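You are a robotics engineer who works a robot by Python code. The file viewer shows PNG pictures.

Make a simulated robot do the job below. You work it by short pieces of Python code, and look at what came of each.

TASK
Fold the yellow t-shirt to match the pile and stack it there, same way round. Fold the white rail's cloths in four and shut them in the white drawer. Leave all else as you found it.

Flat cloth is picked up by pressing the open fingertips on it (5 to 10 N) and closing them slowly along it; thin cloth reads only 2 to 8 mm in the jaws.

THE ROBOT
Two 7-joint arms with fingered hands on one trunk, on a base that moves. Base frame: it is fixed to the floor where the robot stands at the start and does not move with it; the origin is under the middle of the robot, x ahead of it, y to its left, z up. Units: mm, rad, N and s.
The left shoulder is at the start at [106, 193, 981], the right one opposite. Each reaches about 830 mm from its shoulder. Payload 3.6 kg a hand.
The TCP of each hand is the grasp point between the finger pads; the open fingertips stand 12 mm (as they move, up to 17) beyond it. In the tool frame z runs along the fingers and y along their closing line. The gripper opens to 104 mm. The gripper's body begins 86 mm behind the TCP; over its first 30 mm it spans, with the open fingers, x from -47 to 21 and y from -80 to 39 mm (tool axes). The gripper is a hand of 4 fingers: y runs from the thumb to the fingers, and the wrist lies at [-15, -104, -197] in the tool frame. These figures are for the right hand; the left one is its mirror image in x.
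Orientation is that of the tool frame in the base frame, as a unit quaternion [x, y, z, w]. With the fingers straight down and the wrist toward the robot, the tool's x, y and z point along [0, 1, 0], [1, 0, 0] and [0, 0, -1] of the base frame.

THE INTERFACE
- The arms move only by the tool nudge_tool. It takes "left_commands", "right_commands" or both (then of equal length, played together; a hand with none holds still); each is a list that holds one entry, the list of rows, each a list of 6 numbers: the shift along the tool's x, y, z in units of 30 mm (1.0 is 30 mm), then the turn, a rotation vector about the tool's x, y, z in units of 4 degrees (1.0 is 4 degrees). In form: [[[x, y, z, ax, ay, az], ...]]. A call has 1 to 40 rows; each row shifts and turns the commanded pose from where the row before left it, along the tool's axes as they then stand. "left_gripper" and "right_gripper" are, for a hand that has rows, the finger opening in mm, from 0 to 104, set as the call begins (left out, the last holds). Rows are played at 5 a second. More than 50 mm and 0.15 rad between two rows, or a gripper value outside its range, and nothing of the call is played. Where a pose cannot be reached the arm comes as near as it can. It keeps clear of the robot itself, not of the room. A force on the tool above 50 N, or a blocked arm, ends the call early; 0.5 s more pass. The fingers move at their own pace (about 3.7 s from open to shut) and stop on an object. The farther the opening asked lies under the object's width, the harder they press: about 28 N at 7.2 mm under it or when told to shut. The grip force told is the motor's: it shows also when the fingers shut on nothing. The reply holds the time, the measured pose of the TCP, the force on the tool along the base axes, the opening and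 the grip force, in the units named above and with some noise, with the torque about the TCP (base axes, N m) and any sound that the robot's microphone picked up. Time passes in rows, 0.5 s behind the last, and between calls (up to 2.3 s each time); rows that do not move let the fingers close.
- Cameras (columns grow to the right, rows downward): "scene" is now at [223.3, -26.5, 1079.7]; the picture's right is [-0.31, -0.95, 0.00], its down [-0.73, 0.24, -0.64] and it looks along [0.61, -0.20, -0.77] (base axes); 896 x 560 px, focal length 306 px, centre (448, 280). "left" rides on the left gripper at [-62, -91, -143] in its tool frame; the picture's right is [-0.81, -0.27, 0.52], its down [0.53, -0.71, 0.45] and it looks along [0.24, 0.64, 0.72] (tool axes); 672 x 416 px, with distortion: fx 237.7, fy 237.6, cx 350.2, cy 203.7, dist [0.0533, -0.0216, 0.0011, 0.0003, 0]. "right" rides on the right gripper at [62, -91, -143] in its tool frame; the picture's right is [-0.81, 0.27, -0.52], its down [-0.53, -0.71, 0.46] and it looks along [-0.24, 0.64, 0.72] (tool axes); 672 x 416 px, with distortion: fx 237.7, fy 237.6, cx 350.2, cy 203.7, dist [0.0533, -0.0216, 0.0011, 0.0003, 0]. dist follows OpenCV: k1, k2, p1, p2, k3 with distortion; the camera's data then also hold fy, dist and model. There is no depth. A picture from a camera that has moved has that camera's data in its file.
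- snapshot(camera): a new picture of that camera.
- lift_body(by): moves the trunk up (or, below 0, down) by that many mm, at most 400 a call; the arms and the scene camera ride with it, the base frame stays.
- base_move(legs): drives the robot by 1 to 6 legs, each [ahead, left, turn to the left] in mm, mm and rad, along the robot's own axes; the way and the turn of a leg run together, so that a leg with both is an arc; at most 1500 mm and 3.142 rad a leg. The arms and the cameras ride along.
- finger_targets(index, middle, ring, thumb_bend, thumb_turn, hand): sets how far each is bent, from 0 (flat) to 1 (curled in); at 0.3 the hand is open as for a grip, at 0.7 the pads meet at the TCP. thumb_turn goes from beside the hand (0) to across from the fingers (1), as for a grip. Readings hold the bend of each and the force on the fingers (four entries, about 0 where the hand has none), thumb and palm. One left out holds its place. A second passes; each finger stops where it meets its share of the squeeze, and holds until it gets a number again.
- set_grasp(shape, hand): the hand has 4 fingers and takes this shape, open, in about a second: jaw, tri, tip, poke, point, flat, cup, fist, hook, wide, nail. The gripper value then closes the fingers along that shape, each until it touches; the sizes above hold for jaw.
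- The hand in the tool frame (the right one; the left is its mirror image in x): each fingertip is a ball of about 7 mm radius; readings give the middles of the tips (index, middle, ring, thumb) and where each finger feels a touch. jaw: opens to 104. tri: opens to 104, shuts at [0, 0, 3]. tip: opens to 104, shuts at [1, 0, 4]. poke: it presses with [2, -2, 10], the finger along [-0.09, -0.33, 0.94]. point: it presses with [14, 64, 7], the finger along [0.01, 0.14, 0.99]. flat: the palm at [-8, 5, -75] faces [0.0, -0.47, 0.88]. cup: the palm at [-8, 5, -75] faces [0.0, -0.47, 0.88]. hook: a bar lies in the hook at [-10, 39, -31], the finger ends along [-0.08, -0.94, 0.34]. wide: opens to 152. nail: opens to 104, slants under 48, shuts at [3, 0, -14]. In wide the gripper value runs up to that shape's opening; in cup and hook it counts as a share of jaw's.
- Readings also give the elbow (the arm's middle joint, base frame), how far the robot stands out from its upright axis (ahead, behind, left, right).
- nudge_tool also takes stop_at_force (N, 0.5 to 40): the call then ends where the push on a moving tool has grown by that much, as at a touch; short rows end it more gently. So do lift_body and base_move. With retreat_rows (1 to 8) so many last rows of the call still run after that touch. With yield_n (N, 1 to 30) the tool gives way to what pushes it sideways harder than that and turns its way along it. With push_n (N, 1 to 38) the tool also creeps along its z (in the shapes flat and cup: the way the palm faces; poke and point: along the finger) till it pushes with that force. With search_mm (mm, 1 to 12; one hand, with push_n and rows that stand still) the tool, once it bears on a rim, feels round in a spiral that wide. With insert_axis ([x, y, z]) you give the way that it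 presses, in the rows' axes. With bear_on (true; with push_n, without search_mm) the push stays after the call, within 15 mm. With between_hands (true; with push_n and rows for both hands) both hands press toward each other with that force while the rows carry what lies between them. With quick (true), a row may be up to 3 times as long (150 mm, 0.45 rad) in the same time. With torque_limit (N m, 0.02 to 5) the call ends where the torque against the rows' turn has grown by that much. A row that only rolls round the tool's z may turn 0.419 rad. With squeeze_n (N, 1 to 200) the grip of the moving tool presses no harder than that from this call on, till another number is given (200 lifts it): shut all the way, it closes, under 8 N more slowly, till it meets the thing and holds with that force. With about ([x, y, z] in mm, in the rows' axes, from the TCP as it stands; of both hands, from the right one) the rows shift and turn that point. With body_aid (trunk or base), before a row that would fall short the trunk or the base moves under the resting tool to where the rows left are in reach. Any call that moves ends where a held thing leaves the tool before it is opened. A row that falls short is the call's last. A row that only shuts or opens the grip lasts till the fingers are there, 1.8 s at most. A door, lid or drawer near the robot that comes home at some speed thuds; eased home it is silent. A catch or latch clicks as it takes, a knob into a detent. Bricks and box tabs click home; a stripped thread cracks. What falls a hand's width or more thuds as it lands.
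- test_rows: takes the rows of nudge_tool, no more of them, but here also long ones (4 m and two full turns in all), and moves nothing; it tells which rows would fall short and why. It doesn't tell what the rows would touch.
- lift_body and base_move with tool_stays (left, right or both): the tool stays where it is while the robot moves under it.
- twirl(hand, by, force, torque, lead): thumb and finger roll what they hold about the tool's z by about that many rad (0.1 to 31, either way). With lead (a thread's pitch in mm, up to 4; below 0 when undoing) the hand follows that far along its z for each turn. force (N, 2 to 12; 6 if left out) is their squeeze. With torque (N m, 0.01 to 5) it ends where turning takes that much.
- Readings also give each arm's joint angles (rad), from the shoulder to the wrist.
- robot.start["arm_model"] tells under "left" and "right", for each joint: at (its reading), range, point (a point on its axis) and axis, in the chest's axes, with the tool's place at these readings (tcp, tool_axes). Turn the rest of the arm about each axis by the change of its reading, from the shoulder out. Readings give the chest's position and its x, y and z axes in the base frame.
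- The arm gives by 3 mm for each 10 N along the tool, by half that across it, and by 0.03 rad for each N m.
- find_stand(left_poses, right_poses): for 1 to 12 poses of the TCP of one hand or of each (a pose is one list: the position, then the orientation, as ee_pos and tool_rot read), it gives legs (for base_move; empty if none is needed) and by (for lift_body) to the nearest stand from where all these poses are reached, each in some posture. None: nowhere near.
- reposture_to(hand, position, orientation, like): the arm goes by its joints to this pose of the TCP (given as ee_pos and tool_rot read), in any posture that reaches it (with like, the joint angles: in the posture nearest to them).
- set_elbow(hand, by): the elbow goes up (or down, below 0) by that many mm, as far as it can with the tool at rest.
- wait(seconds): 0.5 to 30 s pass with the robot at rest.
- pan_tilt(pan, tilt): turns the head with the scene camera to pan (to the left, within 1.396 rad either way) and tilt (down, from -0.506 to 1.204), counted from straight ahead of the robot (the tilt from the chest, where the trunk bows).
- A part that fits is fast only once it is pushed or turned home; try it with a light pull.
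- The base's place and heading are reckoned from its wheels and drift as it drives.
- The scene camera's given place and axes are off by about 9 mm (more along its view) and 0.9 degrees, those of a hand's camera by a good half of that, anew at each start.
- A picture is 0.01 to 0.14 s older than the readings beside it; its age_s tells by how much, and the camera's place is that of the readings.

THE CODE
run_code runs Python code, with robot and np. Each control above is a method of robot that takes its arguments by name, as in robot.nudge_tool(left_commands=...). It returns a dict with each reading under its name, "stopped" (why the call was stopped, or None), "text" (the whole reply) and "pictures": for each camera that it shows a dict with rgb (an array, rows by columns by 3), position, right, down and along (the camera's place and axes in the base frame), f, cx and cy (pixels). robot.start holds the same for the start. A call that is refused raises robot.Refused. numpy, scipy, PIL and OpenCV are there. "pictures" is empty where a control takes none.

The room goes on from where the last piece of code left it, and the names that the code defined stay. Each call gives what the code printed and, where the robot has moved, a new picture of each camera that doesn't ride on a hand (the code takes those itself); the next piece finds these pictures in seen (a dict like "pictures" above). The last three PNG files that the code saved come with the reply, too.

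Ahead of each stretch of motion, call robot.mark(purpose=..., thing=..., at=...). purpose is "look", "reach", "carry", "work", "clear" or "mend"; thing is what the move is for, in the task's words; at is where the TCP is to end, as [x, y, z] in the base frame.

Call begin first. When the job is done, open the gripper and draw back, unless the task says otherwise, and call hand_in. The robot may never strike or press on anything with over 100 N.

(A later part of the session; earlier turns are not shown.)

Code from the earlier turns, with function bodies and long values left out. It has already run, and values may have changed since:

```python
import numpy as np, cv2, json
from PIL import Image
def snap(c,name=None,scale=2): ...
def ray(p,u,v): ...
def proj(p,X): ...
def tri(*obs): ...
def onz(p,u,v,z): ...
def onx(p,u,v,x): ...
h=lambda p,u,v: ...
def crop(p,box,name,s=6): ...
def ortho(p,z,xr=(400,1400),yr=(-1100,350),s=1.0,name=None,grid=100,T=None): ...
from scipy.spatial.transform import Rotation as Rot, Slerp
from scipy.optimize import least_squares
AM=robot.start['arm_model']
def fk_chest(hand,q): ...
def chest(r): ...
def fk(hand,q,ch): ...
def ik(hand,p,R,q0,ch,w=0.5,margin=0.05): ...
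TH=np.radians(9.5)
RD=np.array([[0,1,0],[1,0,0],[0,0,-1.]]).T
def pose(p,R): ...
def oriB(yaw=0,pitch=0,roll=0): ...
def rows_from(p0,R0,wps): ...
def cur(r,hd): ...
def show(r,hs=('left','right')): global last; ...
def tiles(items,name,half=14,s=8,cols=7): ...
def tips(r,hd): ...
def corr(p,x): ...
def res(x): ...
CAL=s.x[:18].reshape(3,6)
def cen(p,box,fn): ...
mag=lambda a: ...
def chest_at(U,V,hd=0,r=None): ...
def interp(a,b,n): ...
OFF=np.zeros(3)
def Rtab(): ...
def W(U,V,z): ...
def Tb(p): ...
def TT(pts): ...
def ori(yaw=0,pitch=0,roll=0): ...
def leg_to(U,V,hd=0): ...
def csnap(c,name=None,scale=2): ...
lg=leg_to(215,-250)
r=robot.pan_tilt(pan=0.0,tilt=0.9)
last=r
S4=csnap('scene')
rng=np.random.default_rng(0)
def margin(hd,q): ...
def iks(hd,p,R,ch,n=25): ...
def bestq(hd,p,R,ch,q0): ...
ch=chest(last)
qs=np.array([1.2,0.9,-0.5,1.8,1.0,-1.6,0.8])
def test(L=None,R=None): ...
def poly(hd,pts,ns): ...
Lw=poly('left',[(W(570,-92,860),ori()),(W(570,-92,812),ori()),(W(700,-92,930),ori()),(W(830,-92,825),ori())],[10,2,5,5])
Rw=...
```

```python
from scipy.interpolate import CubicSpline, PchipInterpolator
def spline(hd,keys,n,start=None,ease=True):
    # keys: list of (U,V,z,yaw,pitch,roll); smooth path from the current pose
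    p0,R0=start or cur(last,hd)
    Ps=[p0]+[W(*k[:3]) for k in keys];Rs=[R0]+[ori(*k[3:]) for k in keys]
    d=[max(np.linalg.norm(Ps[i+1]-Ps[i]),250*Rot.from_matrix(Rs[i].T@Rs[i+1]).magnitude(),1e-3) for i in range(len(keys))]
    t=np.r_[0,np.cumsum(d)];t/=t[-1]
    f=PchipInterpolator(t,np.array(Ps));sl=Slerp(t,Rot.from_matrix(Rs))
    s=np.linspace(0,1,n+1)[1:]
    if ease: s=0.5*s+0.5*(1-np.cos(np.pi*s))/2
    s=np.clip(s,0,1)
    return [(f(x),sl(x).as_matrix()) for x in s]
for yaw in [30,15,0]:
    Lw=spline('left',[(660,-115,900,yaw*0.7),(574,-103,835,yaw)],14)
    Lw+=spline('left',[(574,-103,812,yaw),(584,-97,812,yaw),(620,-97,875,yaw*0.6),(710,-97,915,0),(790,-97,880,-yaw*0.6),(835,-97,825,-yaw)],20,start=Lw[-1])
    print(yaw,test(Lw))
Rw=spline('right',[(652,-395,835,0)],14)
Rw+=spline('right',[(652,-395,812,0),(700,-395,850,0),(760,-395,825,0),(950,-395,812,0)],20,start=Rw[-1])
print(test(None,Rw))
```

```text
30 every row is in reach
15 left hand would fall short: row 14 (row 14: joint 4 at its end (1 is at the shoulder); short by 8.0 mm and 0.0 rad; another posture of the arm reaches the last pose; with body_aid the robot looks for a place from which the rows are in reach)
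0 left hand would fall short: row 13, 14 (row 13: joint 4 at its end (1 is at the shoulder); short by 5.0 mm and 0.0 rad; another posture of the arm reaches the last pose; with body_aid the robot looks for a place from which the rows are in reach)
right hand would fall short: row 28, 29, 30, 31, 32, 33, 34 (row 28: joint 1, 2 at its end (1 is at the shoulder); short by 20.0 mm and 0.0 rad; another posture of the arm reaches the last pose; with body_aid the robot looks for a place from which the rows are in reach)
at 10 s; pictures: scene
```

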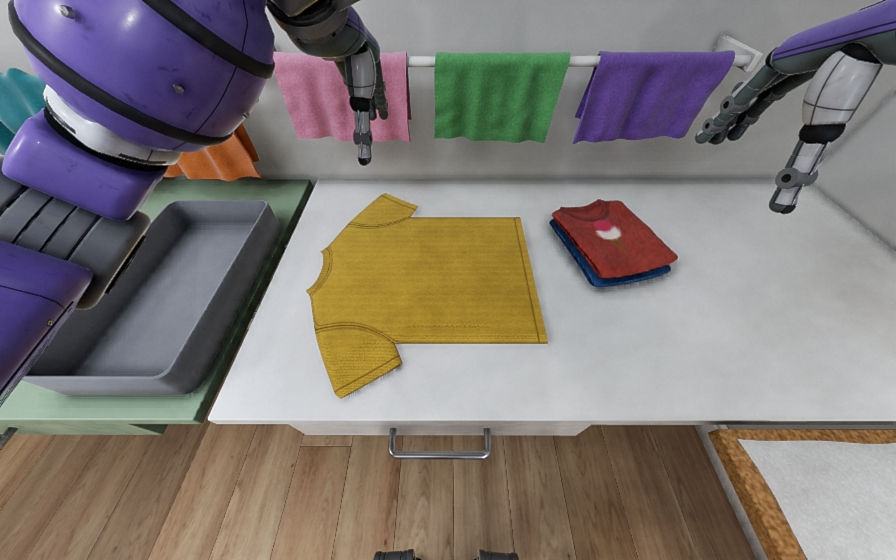

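```python
def move(L=None,R=None,lg=None,rg=None,quiet=False,**kw):
    global last
    a={}
    if L is not None: a['left_commands']=[rows_from(*cur(last,'left'),L)]
    if R is not None: a['right_commands']=[rows_from(*cur(last,'right'),R)]
    if lg is not None: a['left_gripper']=float(lg)
    if rg is not None: a['right_gripper']=float(rg)
    r=robot.nudge_tool(**a,**kw);last=r
    print('stopped:',r['stopped'],'t',r['time'])
    for hd,w in (('left',L),('right',R)):
        if w is not None and not quiet:
            print(' ',hd,Tb(r[hd+'_ee_pos']),'err',(Tb(r[hd+'_ee_pos'])-Tb(w[-1][0])).round(1),'rot err',round(np.degrees(Rot.from_matrix(cur(r,hd)[1].T@w[-1][1]).magnitude()),1),'F',r[hd+'_contact_force'],'open',r[hd+'_opening'],'grip',r[hd+'_grasp_force'],'ff',r[hd+'_finger forces'],'q',np.round(r[hd+'_joint angles'],2))
    for l in r['text'].split('\n'):
        if not l.startswith(('left_','right_','time','trunk','robot x','stands','chest','head')): print('  >>',l)
    return r
def tipsT(hd,r=None): return np.array([Tb(t) for t in tips(r or last,hd)])
qt,ep,er=bestq('right',W(660,-400,890),ori(),ch,qs);q0=np.array(last['right_joint angles'])
print(qt.round(2),[Tb(fk('right',q0+(qt-q0)*t,ch)[0]).round().tolist() for t in np.linspace(0,1,6)])
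robot.mark(purpose="reach", thing="yellow t-shirt, near hem corner and sleeve", at=W(652,-395,835).tolist())
r=robot.reposture_to(hand='right',position=W(660,-400,890).tolist(),orientation=Rot.from_matrix(ori()).as_quat().tolist(),like=qt.tolist());show(r,['right'])
Lw=spline('left',[(660,-115,900,21),(574,-103,835,30)],14)
Rw=spline('right',[(652,-395,835,0)],14)
t=test(Lw,Rw);print(t)
if t.startswith('every'):
    move(Lw,Rw,lg=30,rg=30)
    print(last['left_fingertips'],last['right_fingertips']);print(tipsT('left'),tipsT('right'))
    L5=csnap('left','l');R5=csnap('right','r');S5=csnap('scene')
```

```text
[ 1.62  0.98 -1.45  2.35  0.6  -1.43  1.39] [[669.0, -545.0, 1120.0], [652.0, -601.0, 1058.0], [644.0, -596.0, 987.0], [648.0, -545.0, 931.0], [655.0, -471.0, 899.0], [660.0, -400.0, 890.0]]
stopped: None t 13.2
right T [ 659.7 -400.1  890.4] F [-0.4, 0.1, -0.1] open 103.7 grip 0.0 ff [0.0, 0.0, 0.0, 0.0, 0.0, 0.0] elbow [ 461.7 -688.6 1089. ] q [1.567, 0.976, -1.382, 2.349, 0.602, -1.456, 1.363]
   trunk travel left (down, up): [-410.0, 126.0]
   robot x, y, heading: [250.0, -209.8, 0.152]
   stands out: [650.0, 260.0, 380.0, 500.0]
   chest position: [306.7, -204.8, 1185.3]
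   chest axes: [[0.8758, 0.1407, -0.4617], [-0.1586, 0.9873, 0.0001], [0.4558, 0.0732, 0.8871]]
   head pan, tilt: [0.0, 0.902]
every row is in reach
stopped: None t 16.4
  left [ 573.6 -102.7  834.5] err [-0.4  0.3 -0.5] rot err 0.2 F [-0.2, 0.3, 0.3] open 29.4 grip 0.1 ff [0.1, 0.0, 0.0, 0.0, 0.0, 0.2] q [ 1.16  0.8  -1.33  2.48  0.23 -2.01  1.86]
  right [ 652.4 -394.7  835.1] err [0.4 0.3 0.1] rot err 0.2 F [0.0, -0.3, -0.1] open 29.4 grip 0.1 ff [0.0, 0.0, 0.0, 0.0, 0.0, 0.1] q [ 1.44  0.95 -1.45  2.29  0.42 -1.38  1.41]
  >> left joints allow a turn about the tool's z of: [0.175, 0.0]
  >> right joints allow a turn about the tool's z of: [1.571, -4.189]
[[-5.6, 21.9, 4.1], [11.1, 22.4, 4.3], [27.1, 22.4, 0.0], [0.1, -22.3, 3.1]] [[5.8, 21.9, 4.3], [-10.5, 21.5, 3.0], [-27.3, 22.4, -0.1], [0.5, -22.6, 3.3]]
[[ 595.4  -96.6  830.5]
 [ 587.5  -81.9  830.2]
 [ 579.5  -68.   834.4]
 [ 554.3 -113.7  831.4]] [[ 674.3 -388.9  830.9]
 [ 673.9 -405.2  832.1]
 [ 674.8 -422.   835.2]
 [ 629.8 -394.2  831.7]]
at 16 s; pictures: scene, l.png, r.png
```

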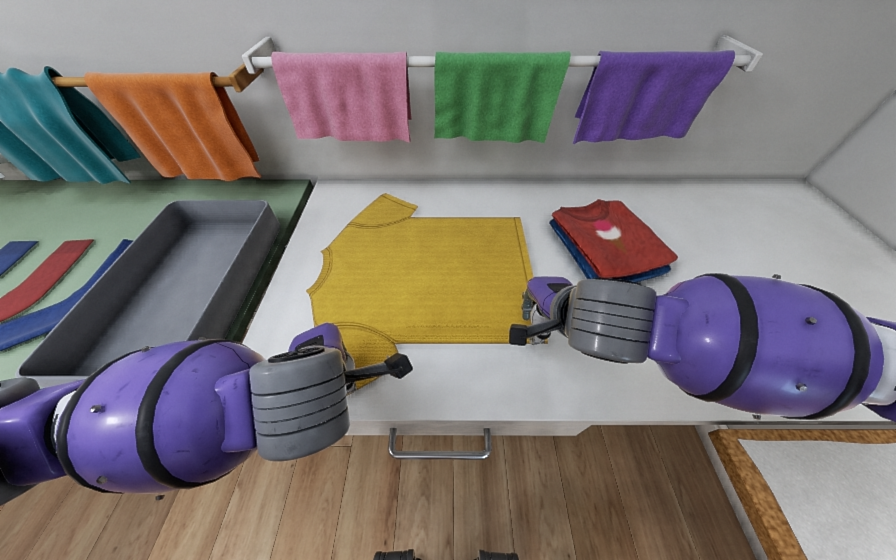

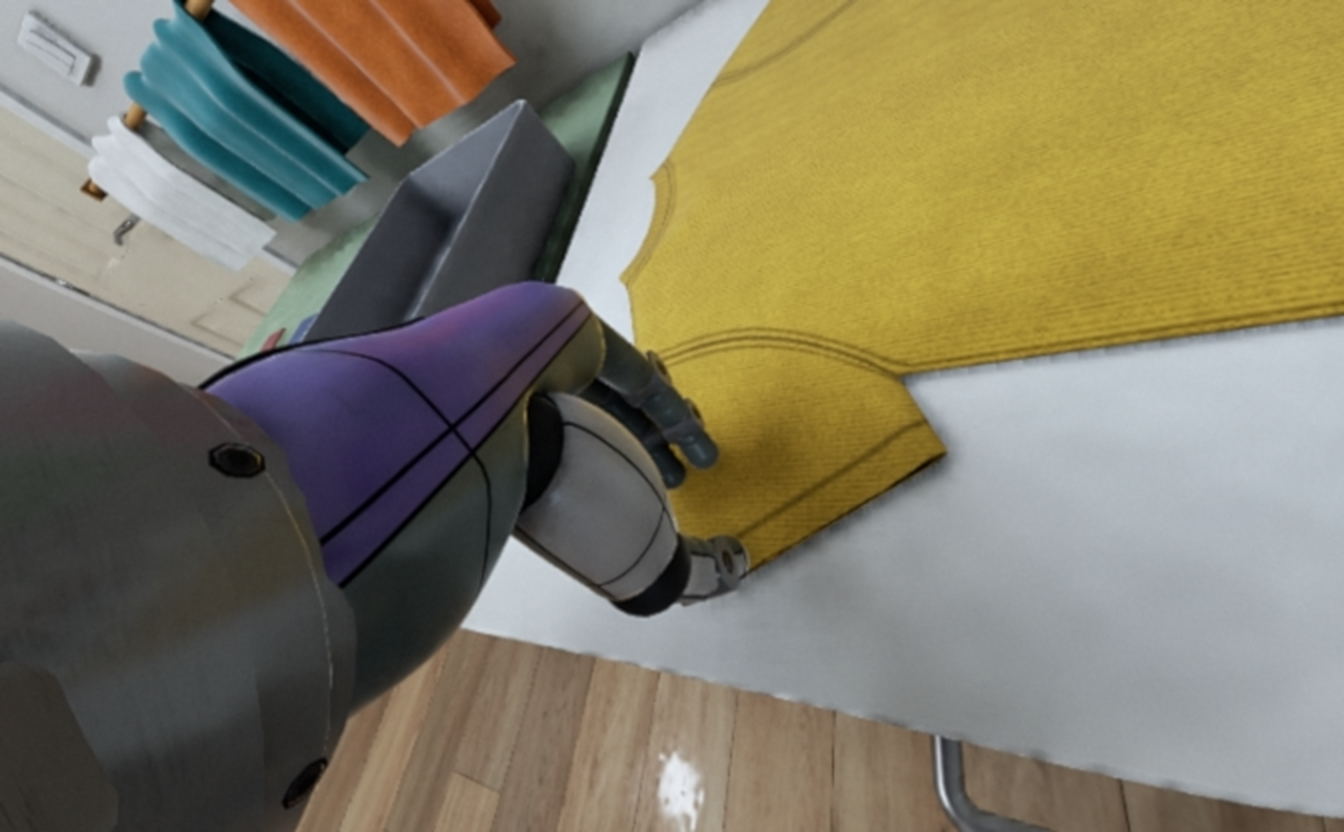

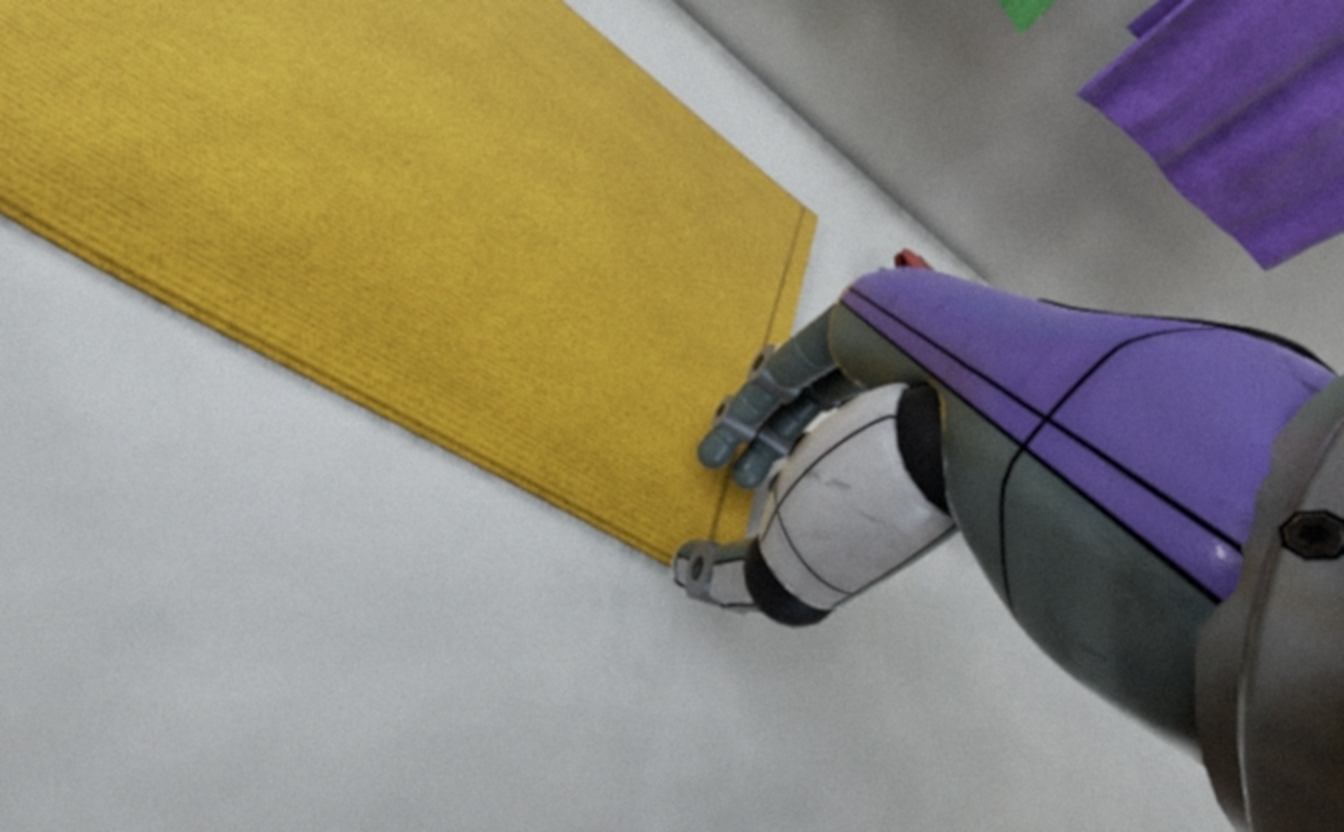

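```python
def oview(p,z,Uc,Vc,half=100,s=3.5,marks=(),grid=20):
    xr=(Uc-half,Uc+half);yr=(Vc-half,Vc+half)
    im=ortho(p,z,xr=xr,yr=yr,s=s,T=TT,grid=grid)
    for m in marks: cv2.circle(im,(int((yr[1]-m[1])*s),int((xr[1]-m[0])*s)),int(7*s),(255,0,0),1)
    return im
def save(name,*ims):
    H=max(i.shape[0] for i in ims)
    Image.fromarray(np.hstack([np.pad(i,((0,H-i.shape[0]),(0,4),(0,0))) for i in ims])).save(name+'.png')
save('o0',oview(L5,802,600,-120,marks=tipsT('left')),oview(R5,802,680,-380,marks=tipsT('right')))
```

```text
at 16 s; pictures: o0.png
```

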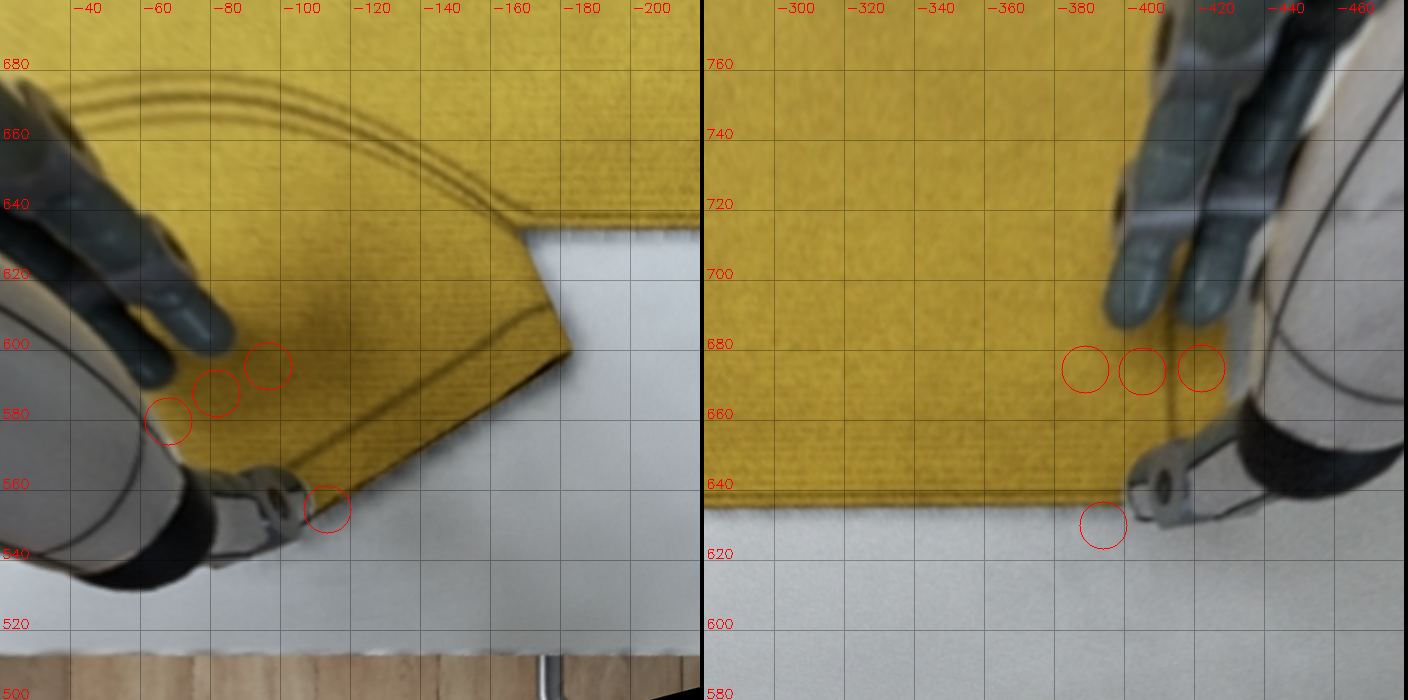

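```python
def hold(hd,n): return [cur(last,hd)]*n
def shift(hd,d,n,extra=0):
    p,R=cur(last,hd);w=interp((p,R),(p+np.array(d),R),n);return w+[w[-1]]*extra
robot.mark(purpose="reach", thing="yellow t-shirt, near hem corner and sleeve", at=W(652,-395,811).tolist())
move(shift('left',[0,0,-14],3,7),shift('right',[0,0,-14],3,7),push_n=6)
print(last['left_fingertips'],last['right_fingertips']);print(tipsT('left'),tipsT('right'))
```

```text
stopped: None t 18.9
  left [ 574.6 -101.8  812.4] err [ 1.   0.9 -8.1] rot err 0.3 F [-0.2, -0.4, 5.5] open 30.8 grip 0.0 ff [0.0, 0.1, 0.0, 0.0, 0.0, 0.0] q [ 1.12  0.81 -1.35  2.43  0.17 -1.95  1.86]
  right [ 653.3 -394.7  813.4] err [ 0.9  0.  -7.7] rot err 0.5 F [-0.6, -0.7, 6.2] open 29.9 grip 0.1 ff [0.0, 0.1, 0.0, 0.0, 0.1, 0.1] q [ 1.39  0.93 -1.47  2.25  0.35 -1.34  1.42]
  >> left joints allow a turn about the tool's z of: [5.585, 0.0]
  >> right joints allow a turn about the tool's z of: [1.571, -4.189]
[[-7.2, 22.4, 4.0], [11.1, 21.4, 4.2], [27.1, 22.4, 0.0], [0.5, -23.7, 2.8]] [[5.8, 21.9, 4.3], [-10.5, 21.5, 3.0], [-27.3, 22.4, -0.1], [0.5, -22.6, 3.3]]
[[ 597.6  -96.9  808.6]
 [ 587.6  -81.5  808.3]
 [ 580.5  -67.2  812.4]
 [ 553.8 -113.2  809.5]] [[ 675.3 -388.9  809.4]
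 [ 674.8 -405.2  810.6]
 [ 675.7 -422.   813.7]
 [ 630.7 -394.2  809.8]]
at 19 s; pictures: scene
```

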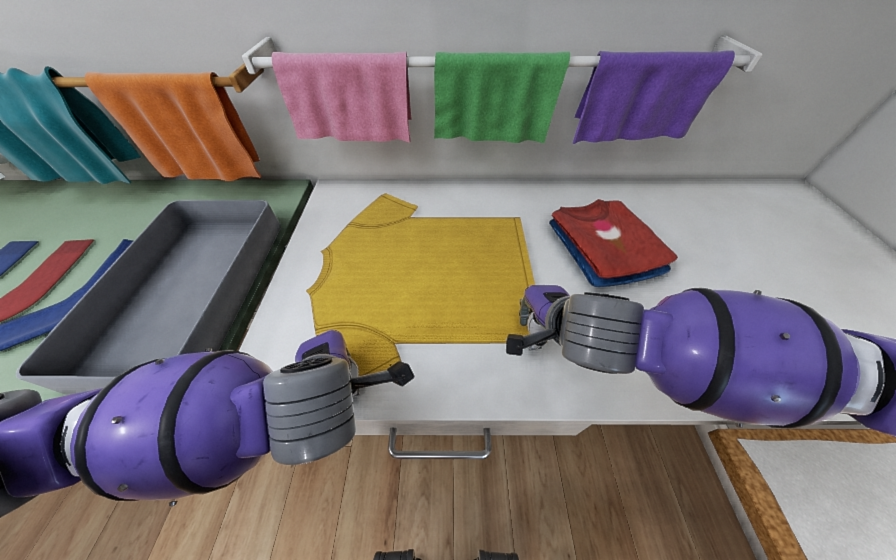

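```python
def ty(hd): return cur(last,hd)[1][:,1]
robot.mark(purpose="reach", thing="yellow t-shirt, pinch near side", at=W(664,-395,813).tolist())
move(shift('left',ty('left')*11,5,4),shift('right',ty('right')*11,5,4),lg=0,rg=0,push_n=6)
print(last['left_fingertips'],last['right_fingertips']);print(tipsT('left'),tipsT('right'))
def look(s=2.5):
    global Lc,Rc,Sc
    Lc=csnap('left');Rc=csnap('right');Sc=csnap('scene')
    f=lambda p,b:cv2.resize(p['rgb'][b[1]:b[3],b[0]:b[2]],None,fx=s,fy=s,interpolation=cv2.INTER_CUBIC)
    save('h',f(Lc,(270,110,570,380)),f(Rc,(130,110,430,380)))
look()
```

```text
stopped: None t 21.2
  left [583.4 -96.8 812.7] err [-0.7 -0.5  0.2] rot err 0.3 F [-0.5, -0.3, 4.7] open 0.0 grip 28.3 ff [0.0, 0.0, 0.0, 0.0, 0.0, 0.0] q [ 1.13  0.83 -1.33  2.41  0.19 -1.91  1.84]
  right [ 664.1 -394.7  814.1] err [-0.2  0.   0.6] rot err 0.3 F [-0.3, -0.4, 4.7] open 0.0 grip 28.2 ff [0.1, 0.0, 0.0, 0.1, 0.0, 0.0] q [ 1.4   0.92 -1.45  2.21  0.37 -1.32  1.4 ]
  >> left joints allow a turn about the tool's z of: [5.411, -0.175]
  >> right joints allow a turn about the tool's z of: [1.571, -4.189]
[[-7.3, 2.3, 4.1], [7.9, 1.0, 3.2], [27.5, 0.1, 1.3], [-1.2, -9.1, 2.6]] [[5.1, 4.9, 4.7], [-13.6, 0.5, 3.5], [-27.0, -0.8, 1.5], [-0.7, -8.9, 3.7]]
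[[ 589.1 -102.   808.6]
 [ 580.4  -89.5  809.5]
 [ 569.8  -72.9  811.3]
 [ 576.1 -102.4  810.1]] [[ 669.  -389.6  809.5]
 [ 664.6 -408.3  810.6]
 [ 663.3 -421.7  812.5]
 [ 655.2 -395.4  810.3]]
at 21 s; pictures: scene, h.png
```

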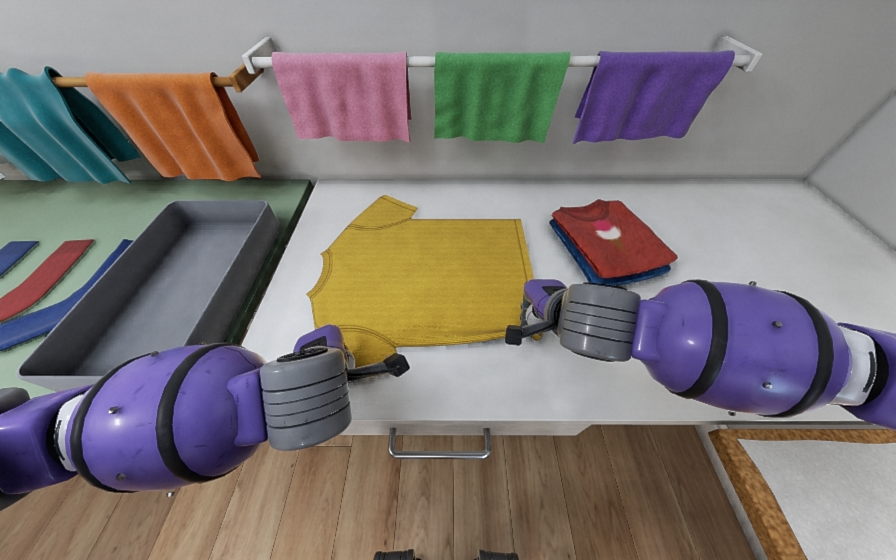

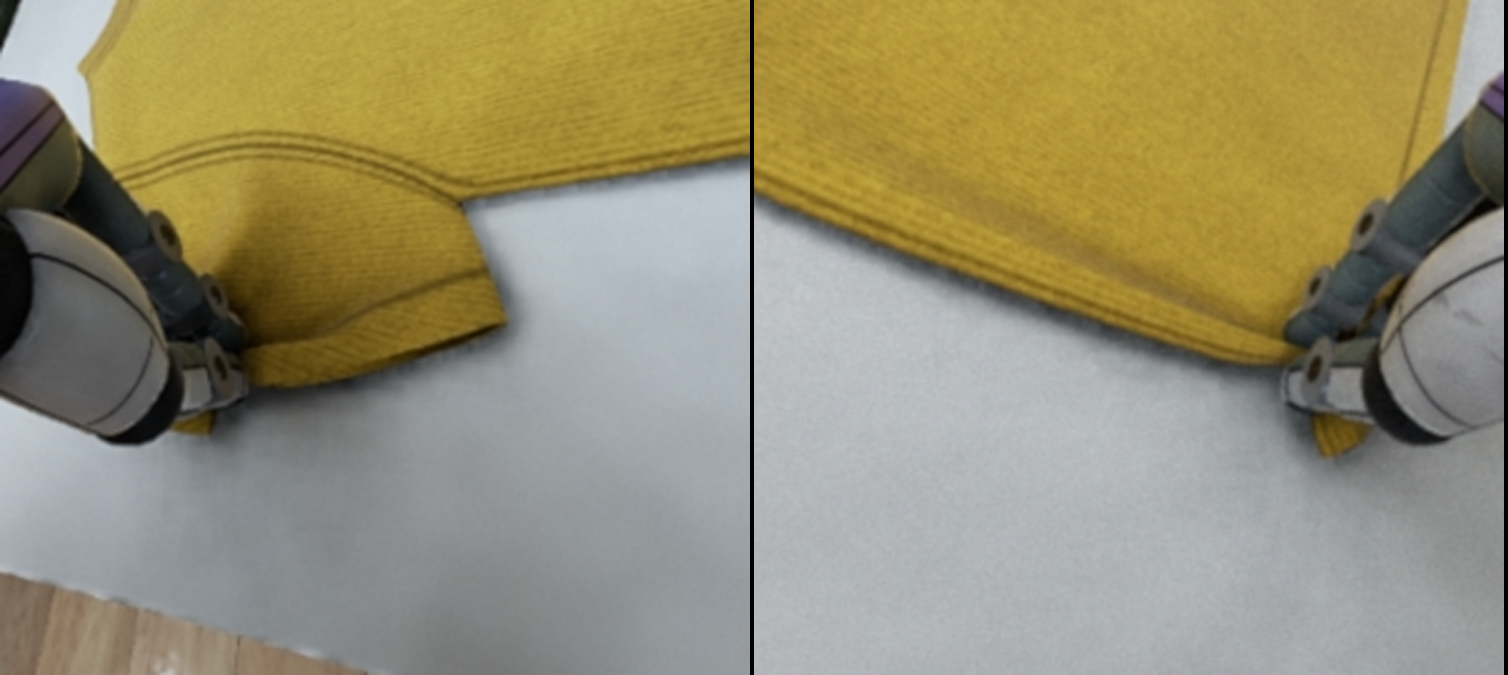

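```python
robot.mark(purpose="work", thing="yellow t-shirt, fold the near side in", at=W(750,-395,825).tolist())
Lw=spline('left',[(596,-97,850,25),(640,-97,897,14),(705,-97,915,0)],10)
Rw=spline('right',[(668,-395,829,0),(683,-395,846,0),(706,-395,853,0)],10)
t=test(Lw,Rw);print(t)
move(Lw,Rw);look()
ortho(Sc,802,xr=(500,1150),yr=(-550,100),s=1.5,name='o0',T=TT,grid=50);
```

```text
every row is in reach
stopped: None t 23.8
  left [705.9 -97.  912.4] err [ 0.9  0.  -2.6] rot err 0.3 F [-0.3, 0.3, 0.0] open 0.0 grip 28.4 ff [0.0, 0.0, 0.0, 0.1, 0.1, 0.0] q [ 1.44  0.92 -1.1   2.21  0.67 -1.5   1.15]
  right [ 705.6 -395.3  850.6] err [-0.4 -0.3 -2.4] rot err 0.5 F [-0.1, 0.2, -0.1] open 0.0 grip 28.1 ff [0.0, 0.0, 0.1, 0.0, 0.0, 0.0] q [ 1.5   0.88 -1.38  2.12  0.54 -1.34  1.29]
  >> left joints allow a turn about the tool's z of: [4.014, -1.745]
  >> right joints allow a turn about the tool's z of: [1.745, -3.84]
at 24 s; pictures: scene, h.png, o0.png
```

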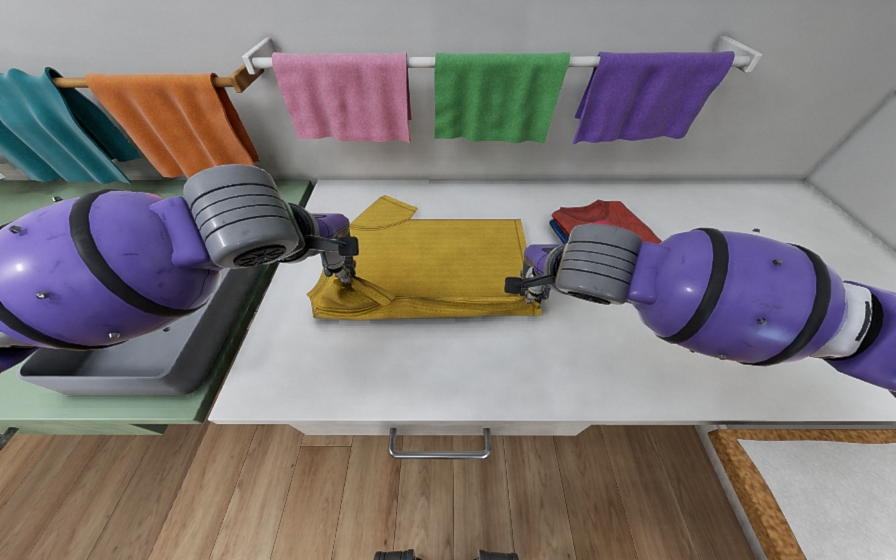

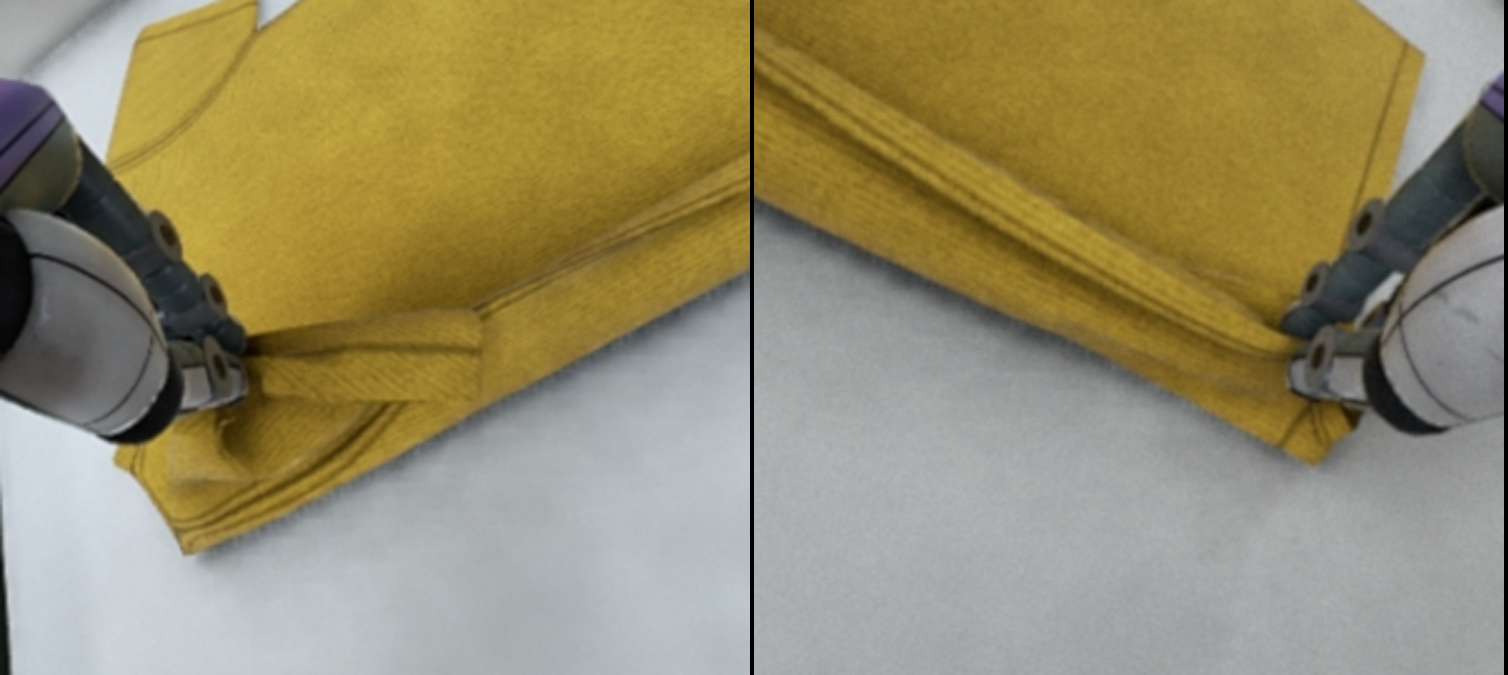

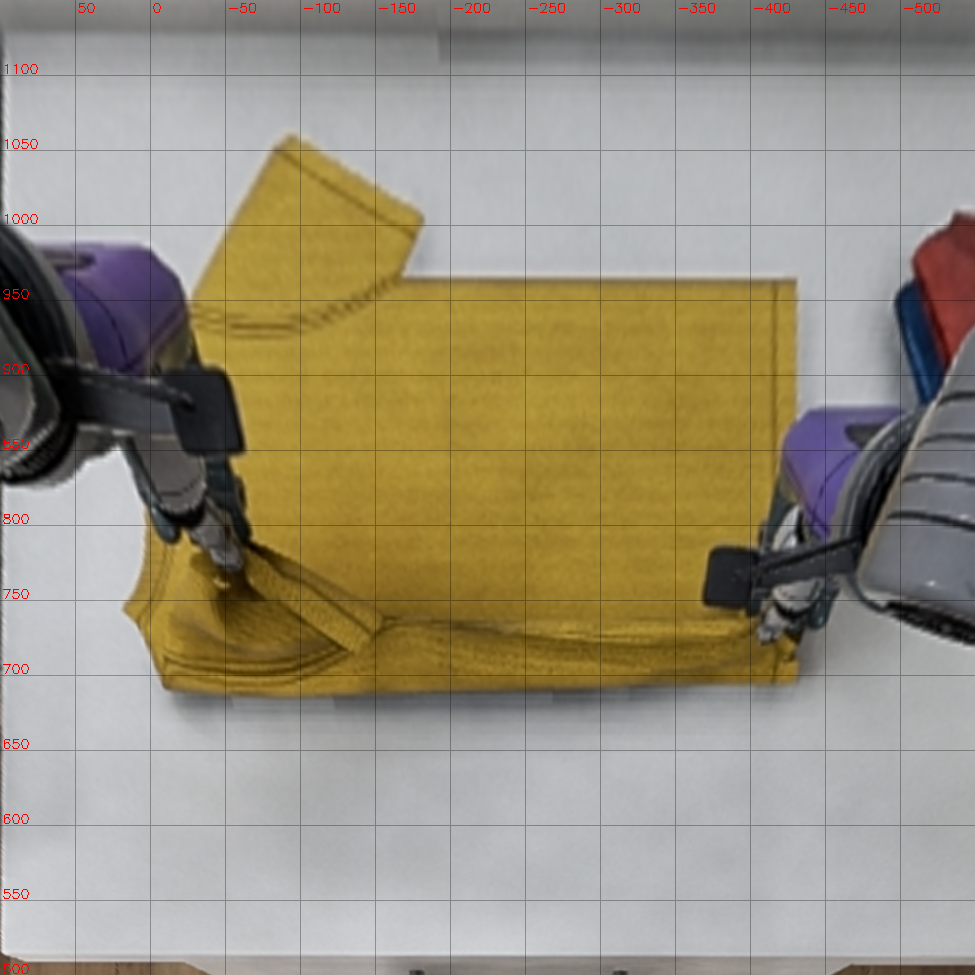

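```python
Lw=spline('left',[(770,-97,897,-14),(812,-97,858,-25),(827,-97,826,-30)],10)
Rw=spline('right',[(728,-395,846,0),(742,-395,836,0),(748,-395,825,0)],10)
t=test(Lw,Rw);print(t)
move(Lw,Rw);look()
ortho(Sc,806,xr=(600,1100),yr=(-550,100),s=2,name='o0',T=TT,grid=50);
```

```text
every row is in reach
stopped: None t 26.8
  left [826.5 -97.2 826.8] err [-0.5 -0.2  0.8] rot err 0.1 F [-0.4, -0.1, 0.9] open 0.0 grip 27.8 ff [0.0, 0.1, 0.1, 0.0, 0.0, 0.1] q [ 1.49  0.74 -1.2   1.49  1.04 -0.88  0.22]
  right [ 748.4 -394.9  824.6] err [ 0.4  0.1 -0.4] rot err 0.2 F [-0.2, -0.3, 0.3] open 0.0 grip 28.3 ff [0.0, 0.0, 0.0, 0.1, 0.1, 0.0] q [ 1.51  0.81 -1.4   1.92  0.54 -1.22  1.24]
  >> left joints allow a turn about the tool's z of: [1.222, -2.443]
  >> right joints allow a turn about the tool's z of: [2.094, -3.491]
at 27 s; pictures: scene, h.png, o0.png
```

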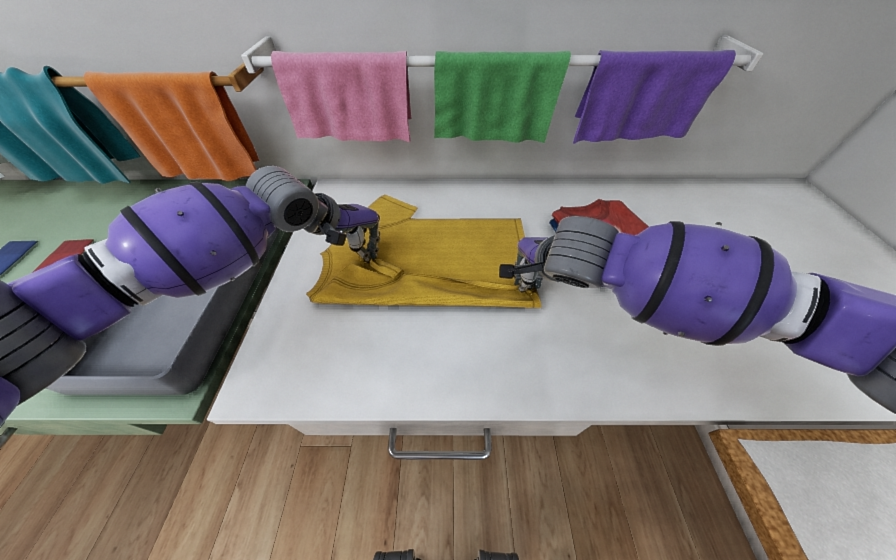

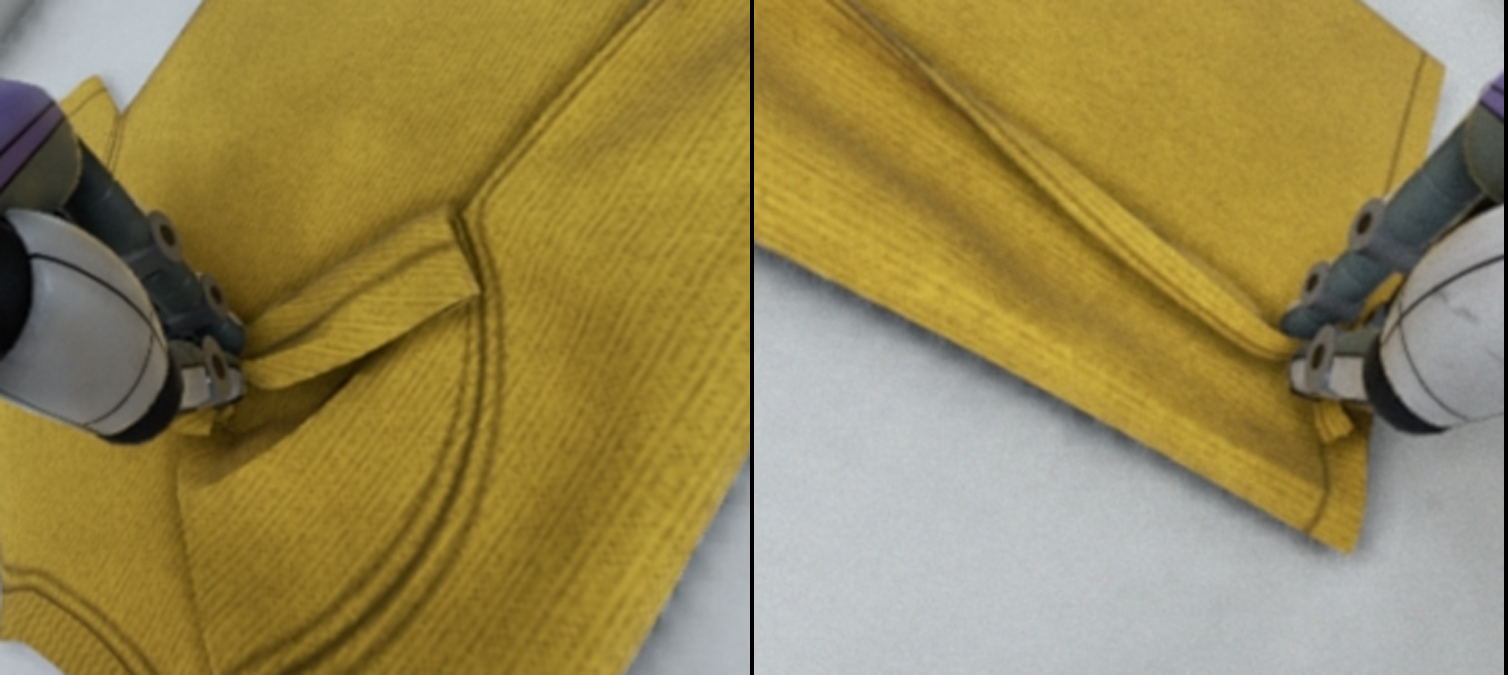

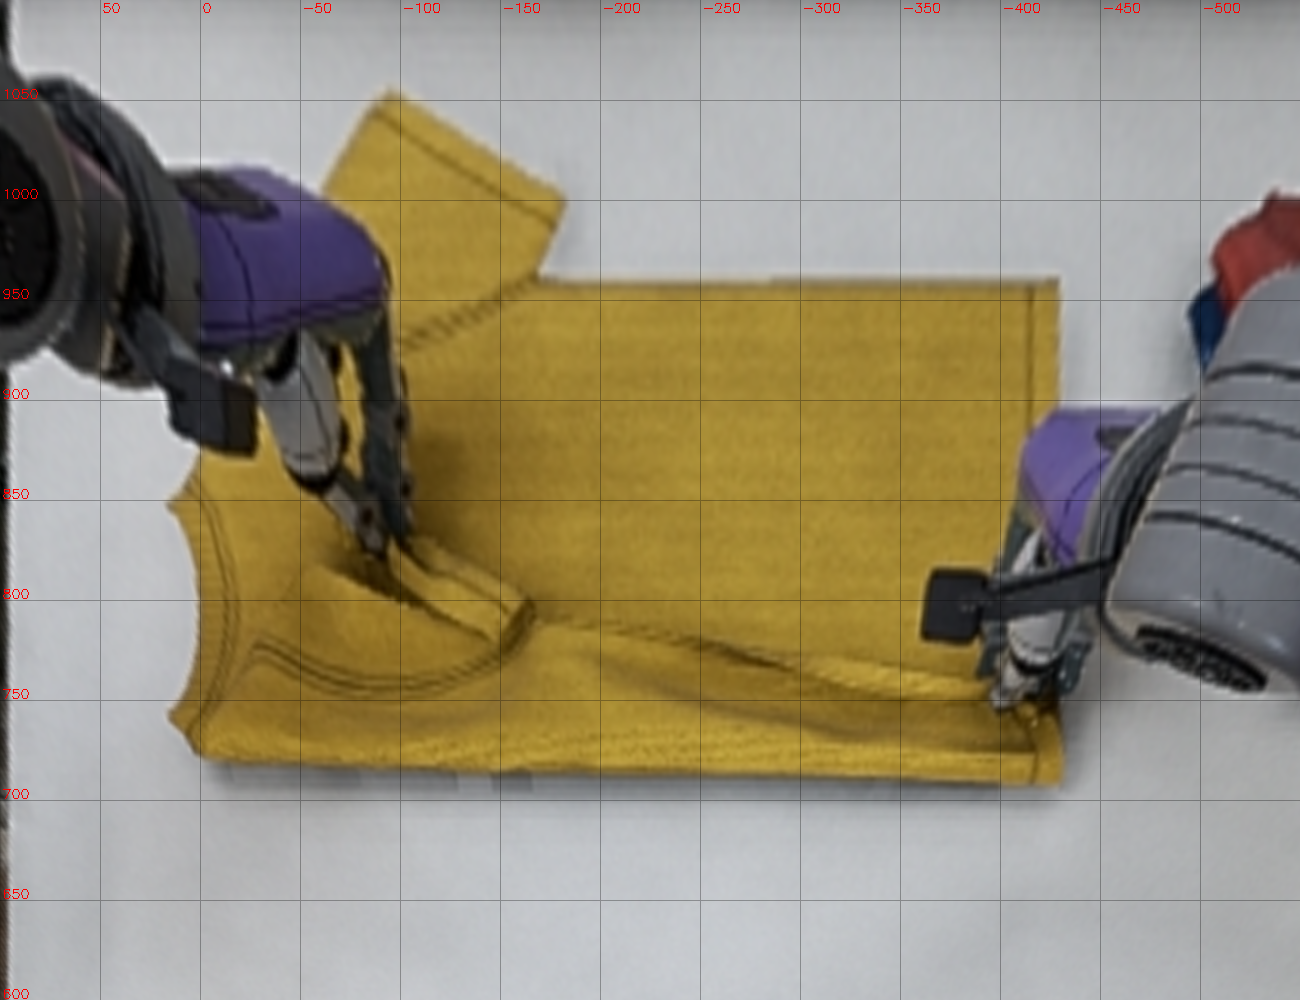

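```python
robot.mark(purpose="clear", thing="yellow t-shirt, near side", at=W(800,-395,880).tolist())
Lw=spline('left',[(830,-99,826,-30)],4,ease=False);Lw+=spline('left',[(862,-117,828,-30),(885,-125,850,-30),(890,-120,885,-30)],8,start=Lw[-1])
Rw=spline('right',[(758,-395,825,0)],4,ease=False);Rw+=spline('right',[(792,-395,827,0),(815,-395,850,0),(825,-395,885,0)],8,start=Rw[-1])
t=test(Lw,Rw);print(t)
move(Lw,Rw,lg=32,rg=32);look()
ortho(Sc,806,xr=(600,1100),yr=(-550,100),s=2,name='o0',T=TT,grid=50);
```

```text
every row is in reach
stopped: None t 29.5
  left [ 890.5 -119.7  884.9] err [ 0.5  0.3 -0.1] rot err 0.1 F [-0.3, 0.1, -0.2] open 32.4 grip 0.1 ff [0.0, 0.0, 0.0, 0.1, 0.0, 0.0] q [ 1.65  0.55 -1.15  1.2   1.14 -0.98  0.06]
  right [ 824.9 -394.9  884.9] err [-0.1  0.1 -0.1] rot err 0.2 F [-0.1, 0.2, 0.2] open 34.3 grip 0.1 ff [0.0, 0.1, 0.1, 0.1, 0.0, 0.0] q [ 1.68  0.69 -1.35  1.66  0.75 -1.21  1.03]
  >> left joints allow a turn about the tool's z of: [0.698, -1.92]
  >> right joints allow a turn about the tool's z of: [1.92, -1.92]
at 30 s; pictures: scene, h.png, o0.png
```

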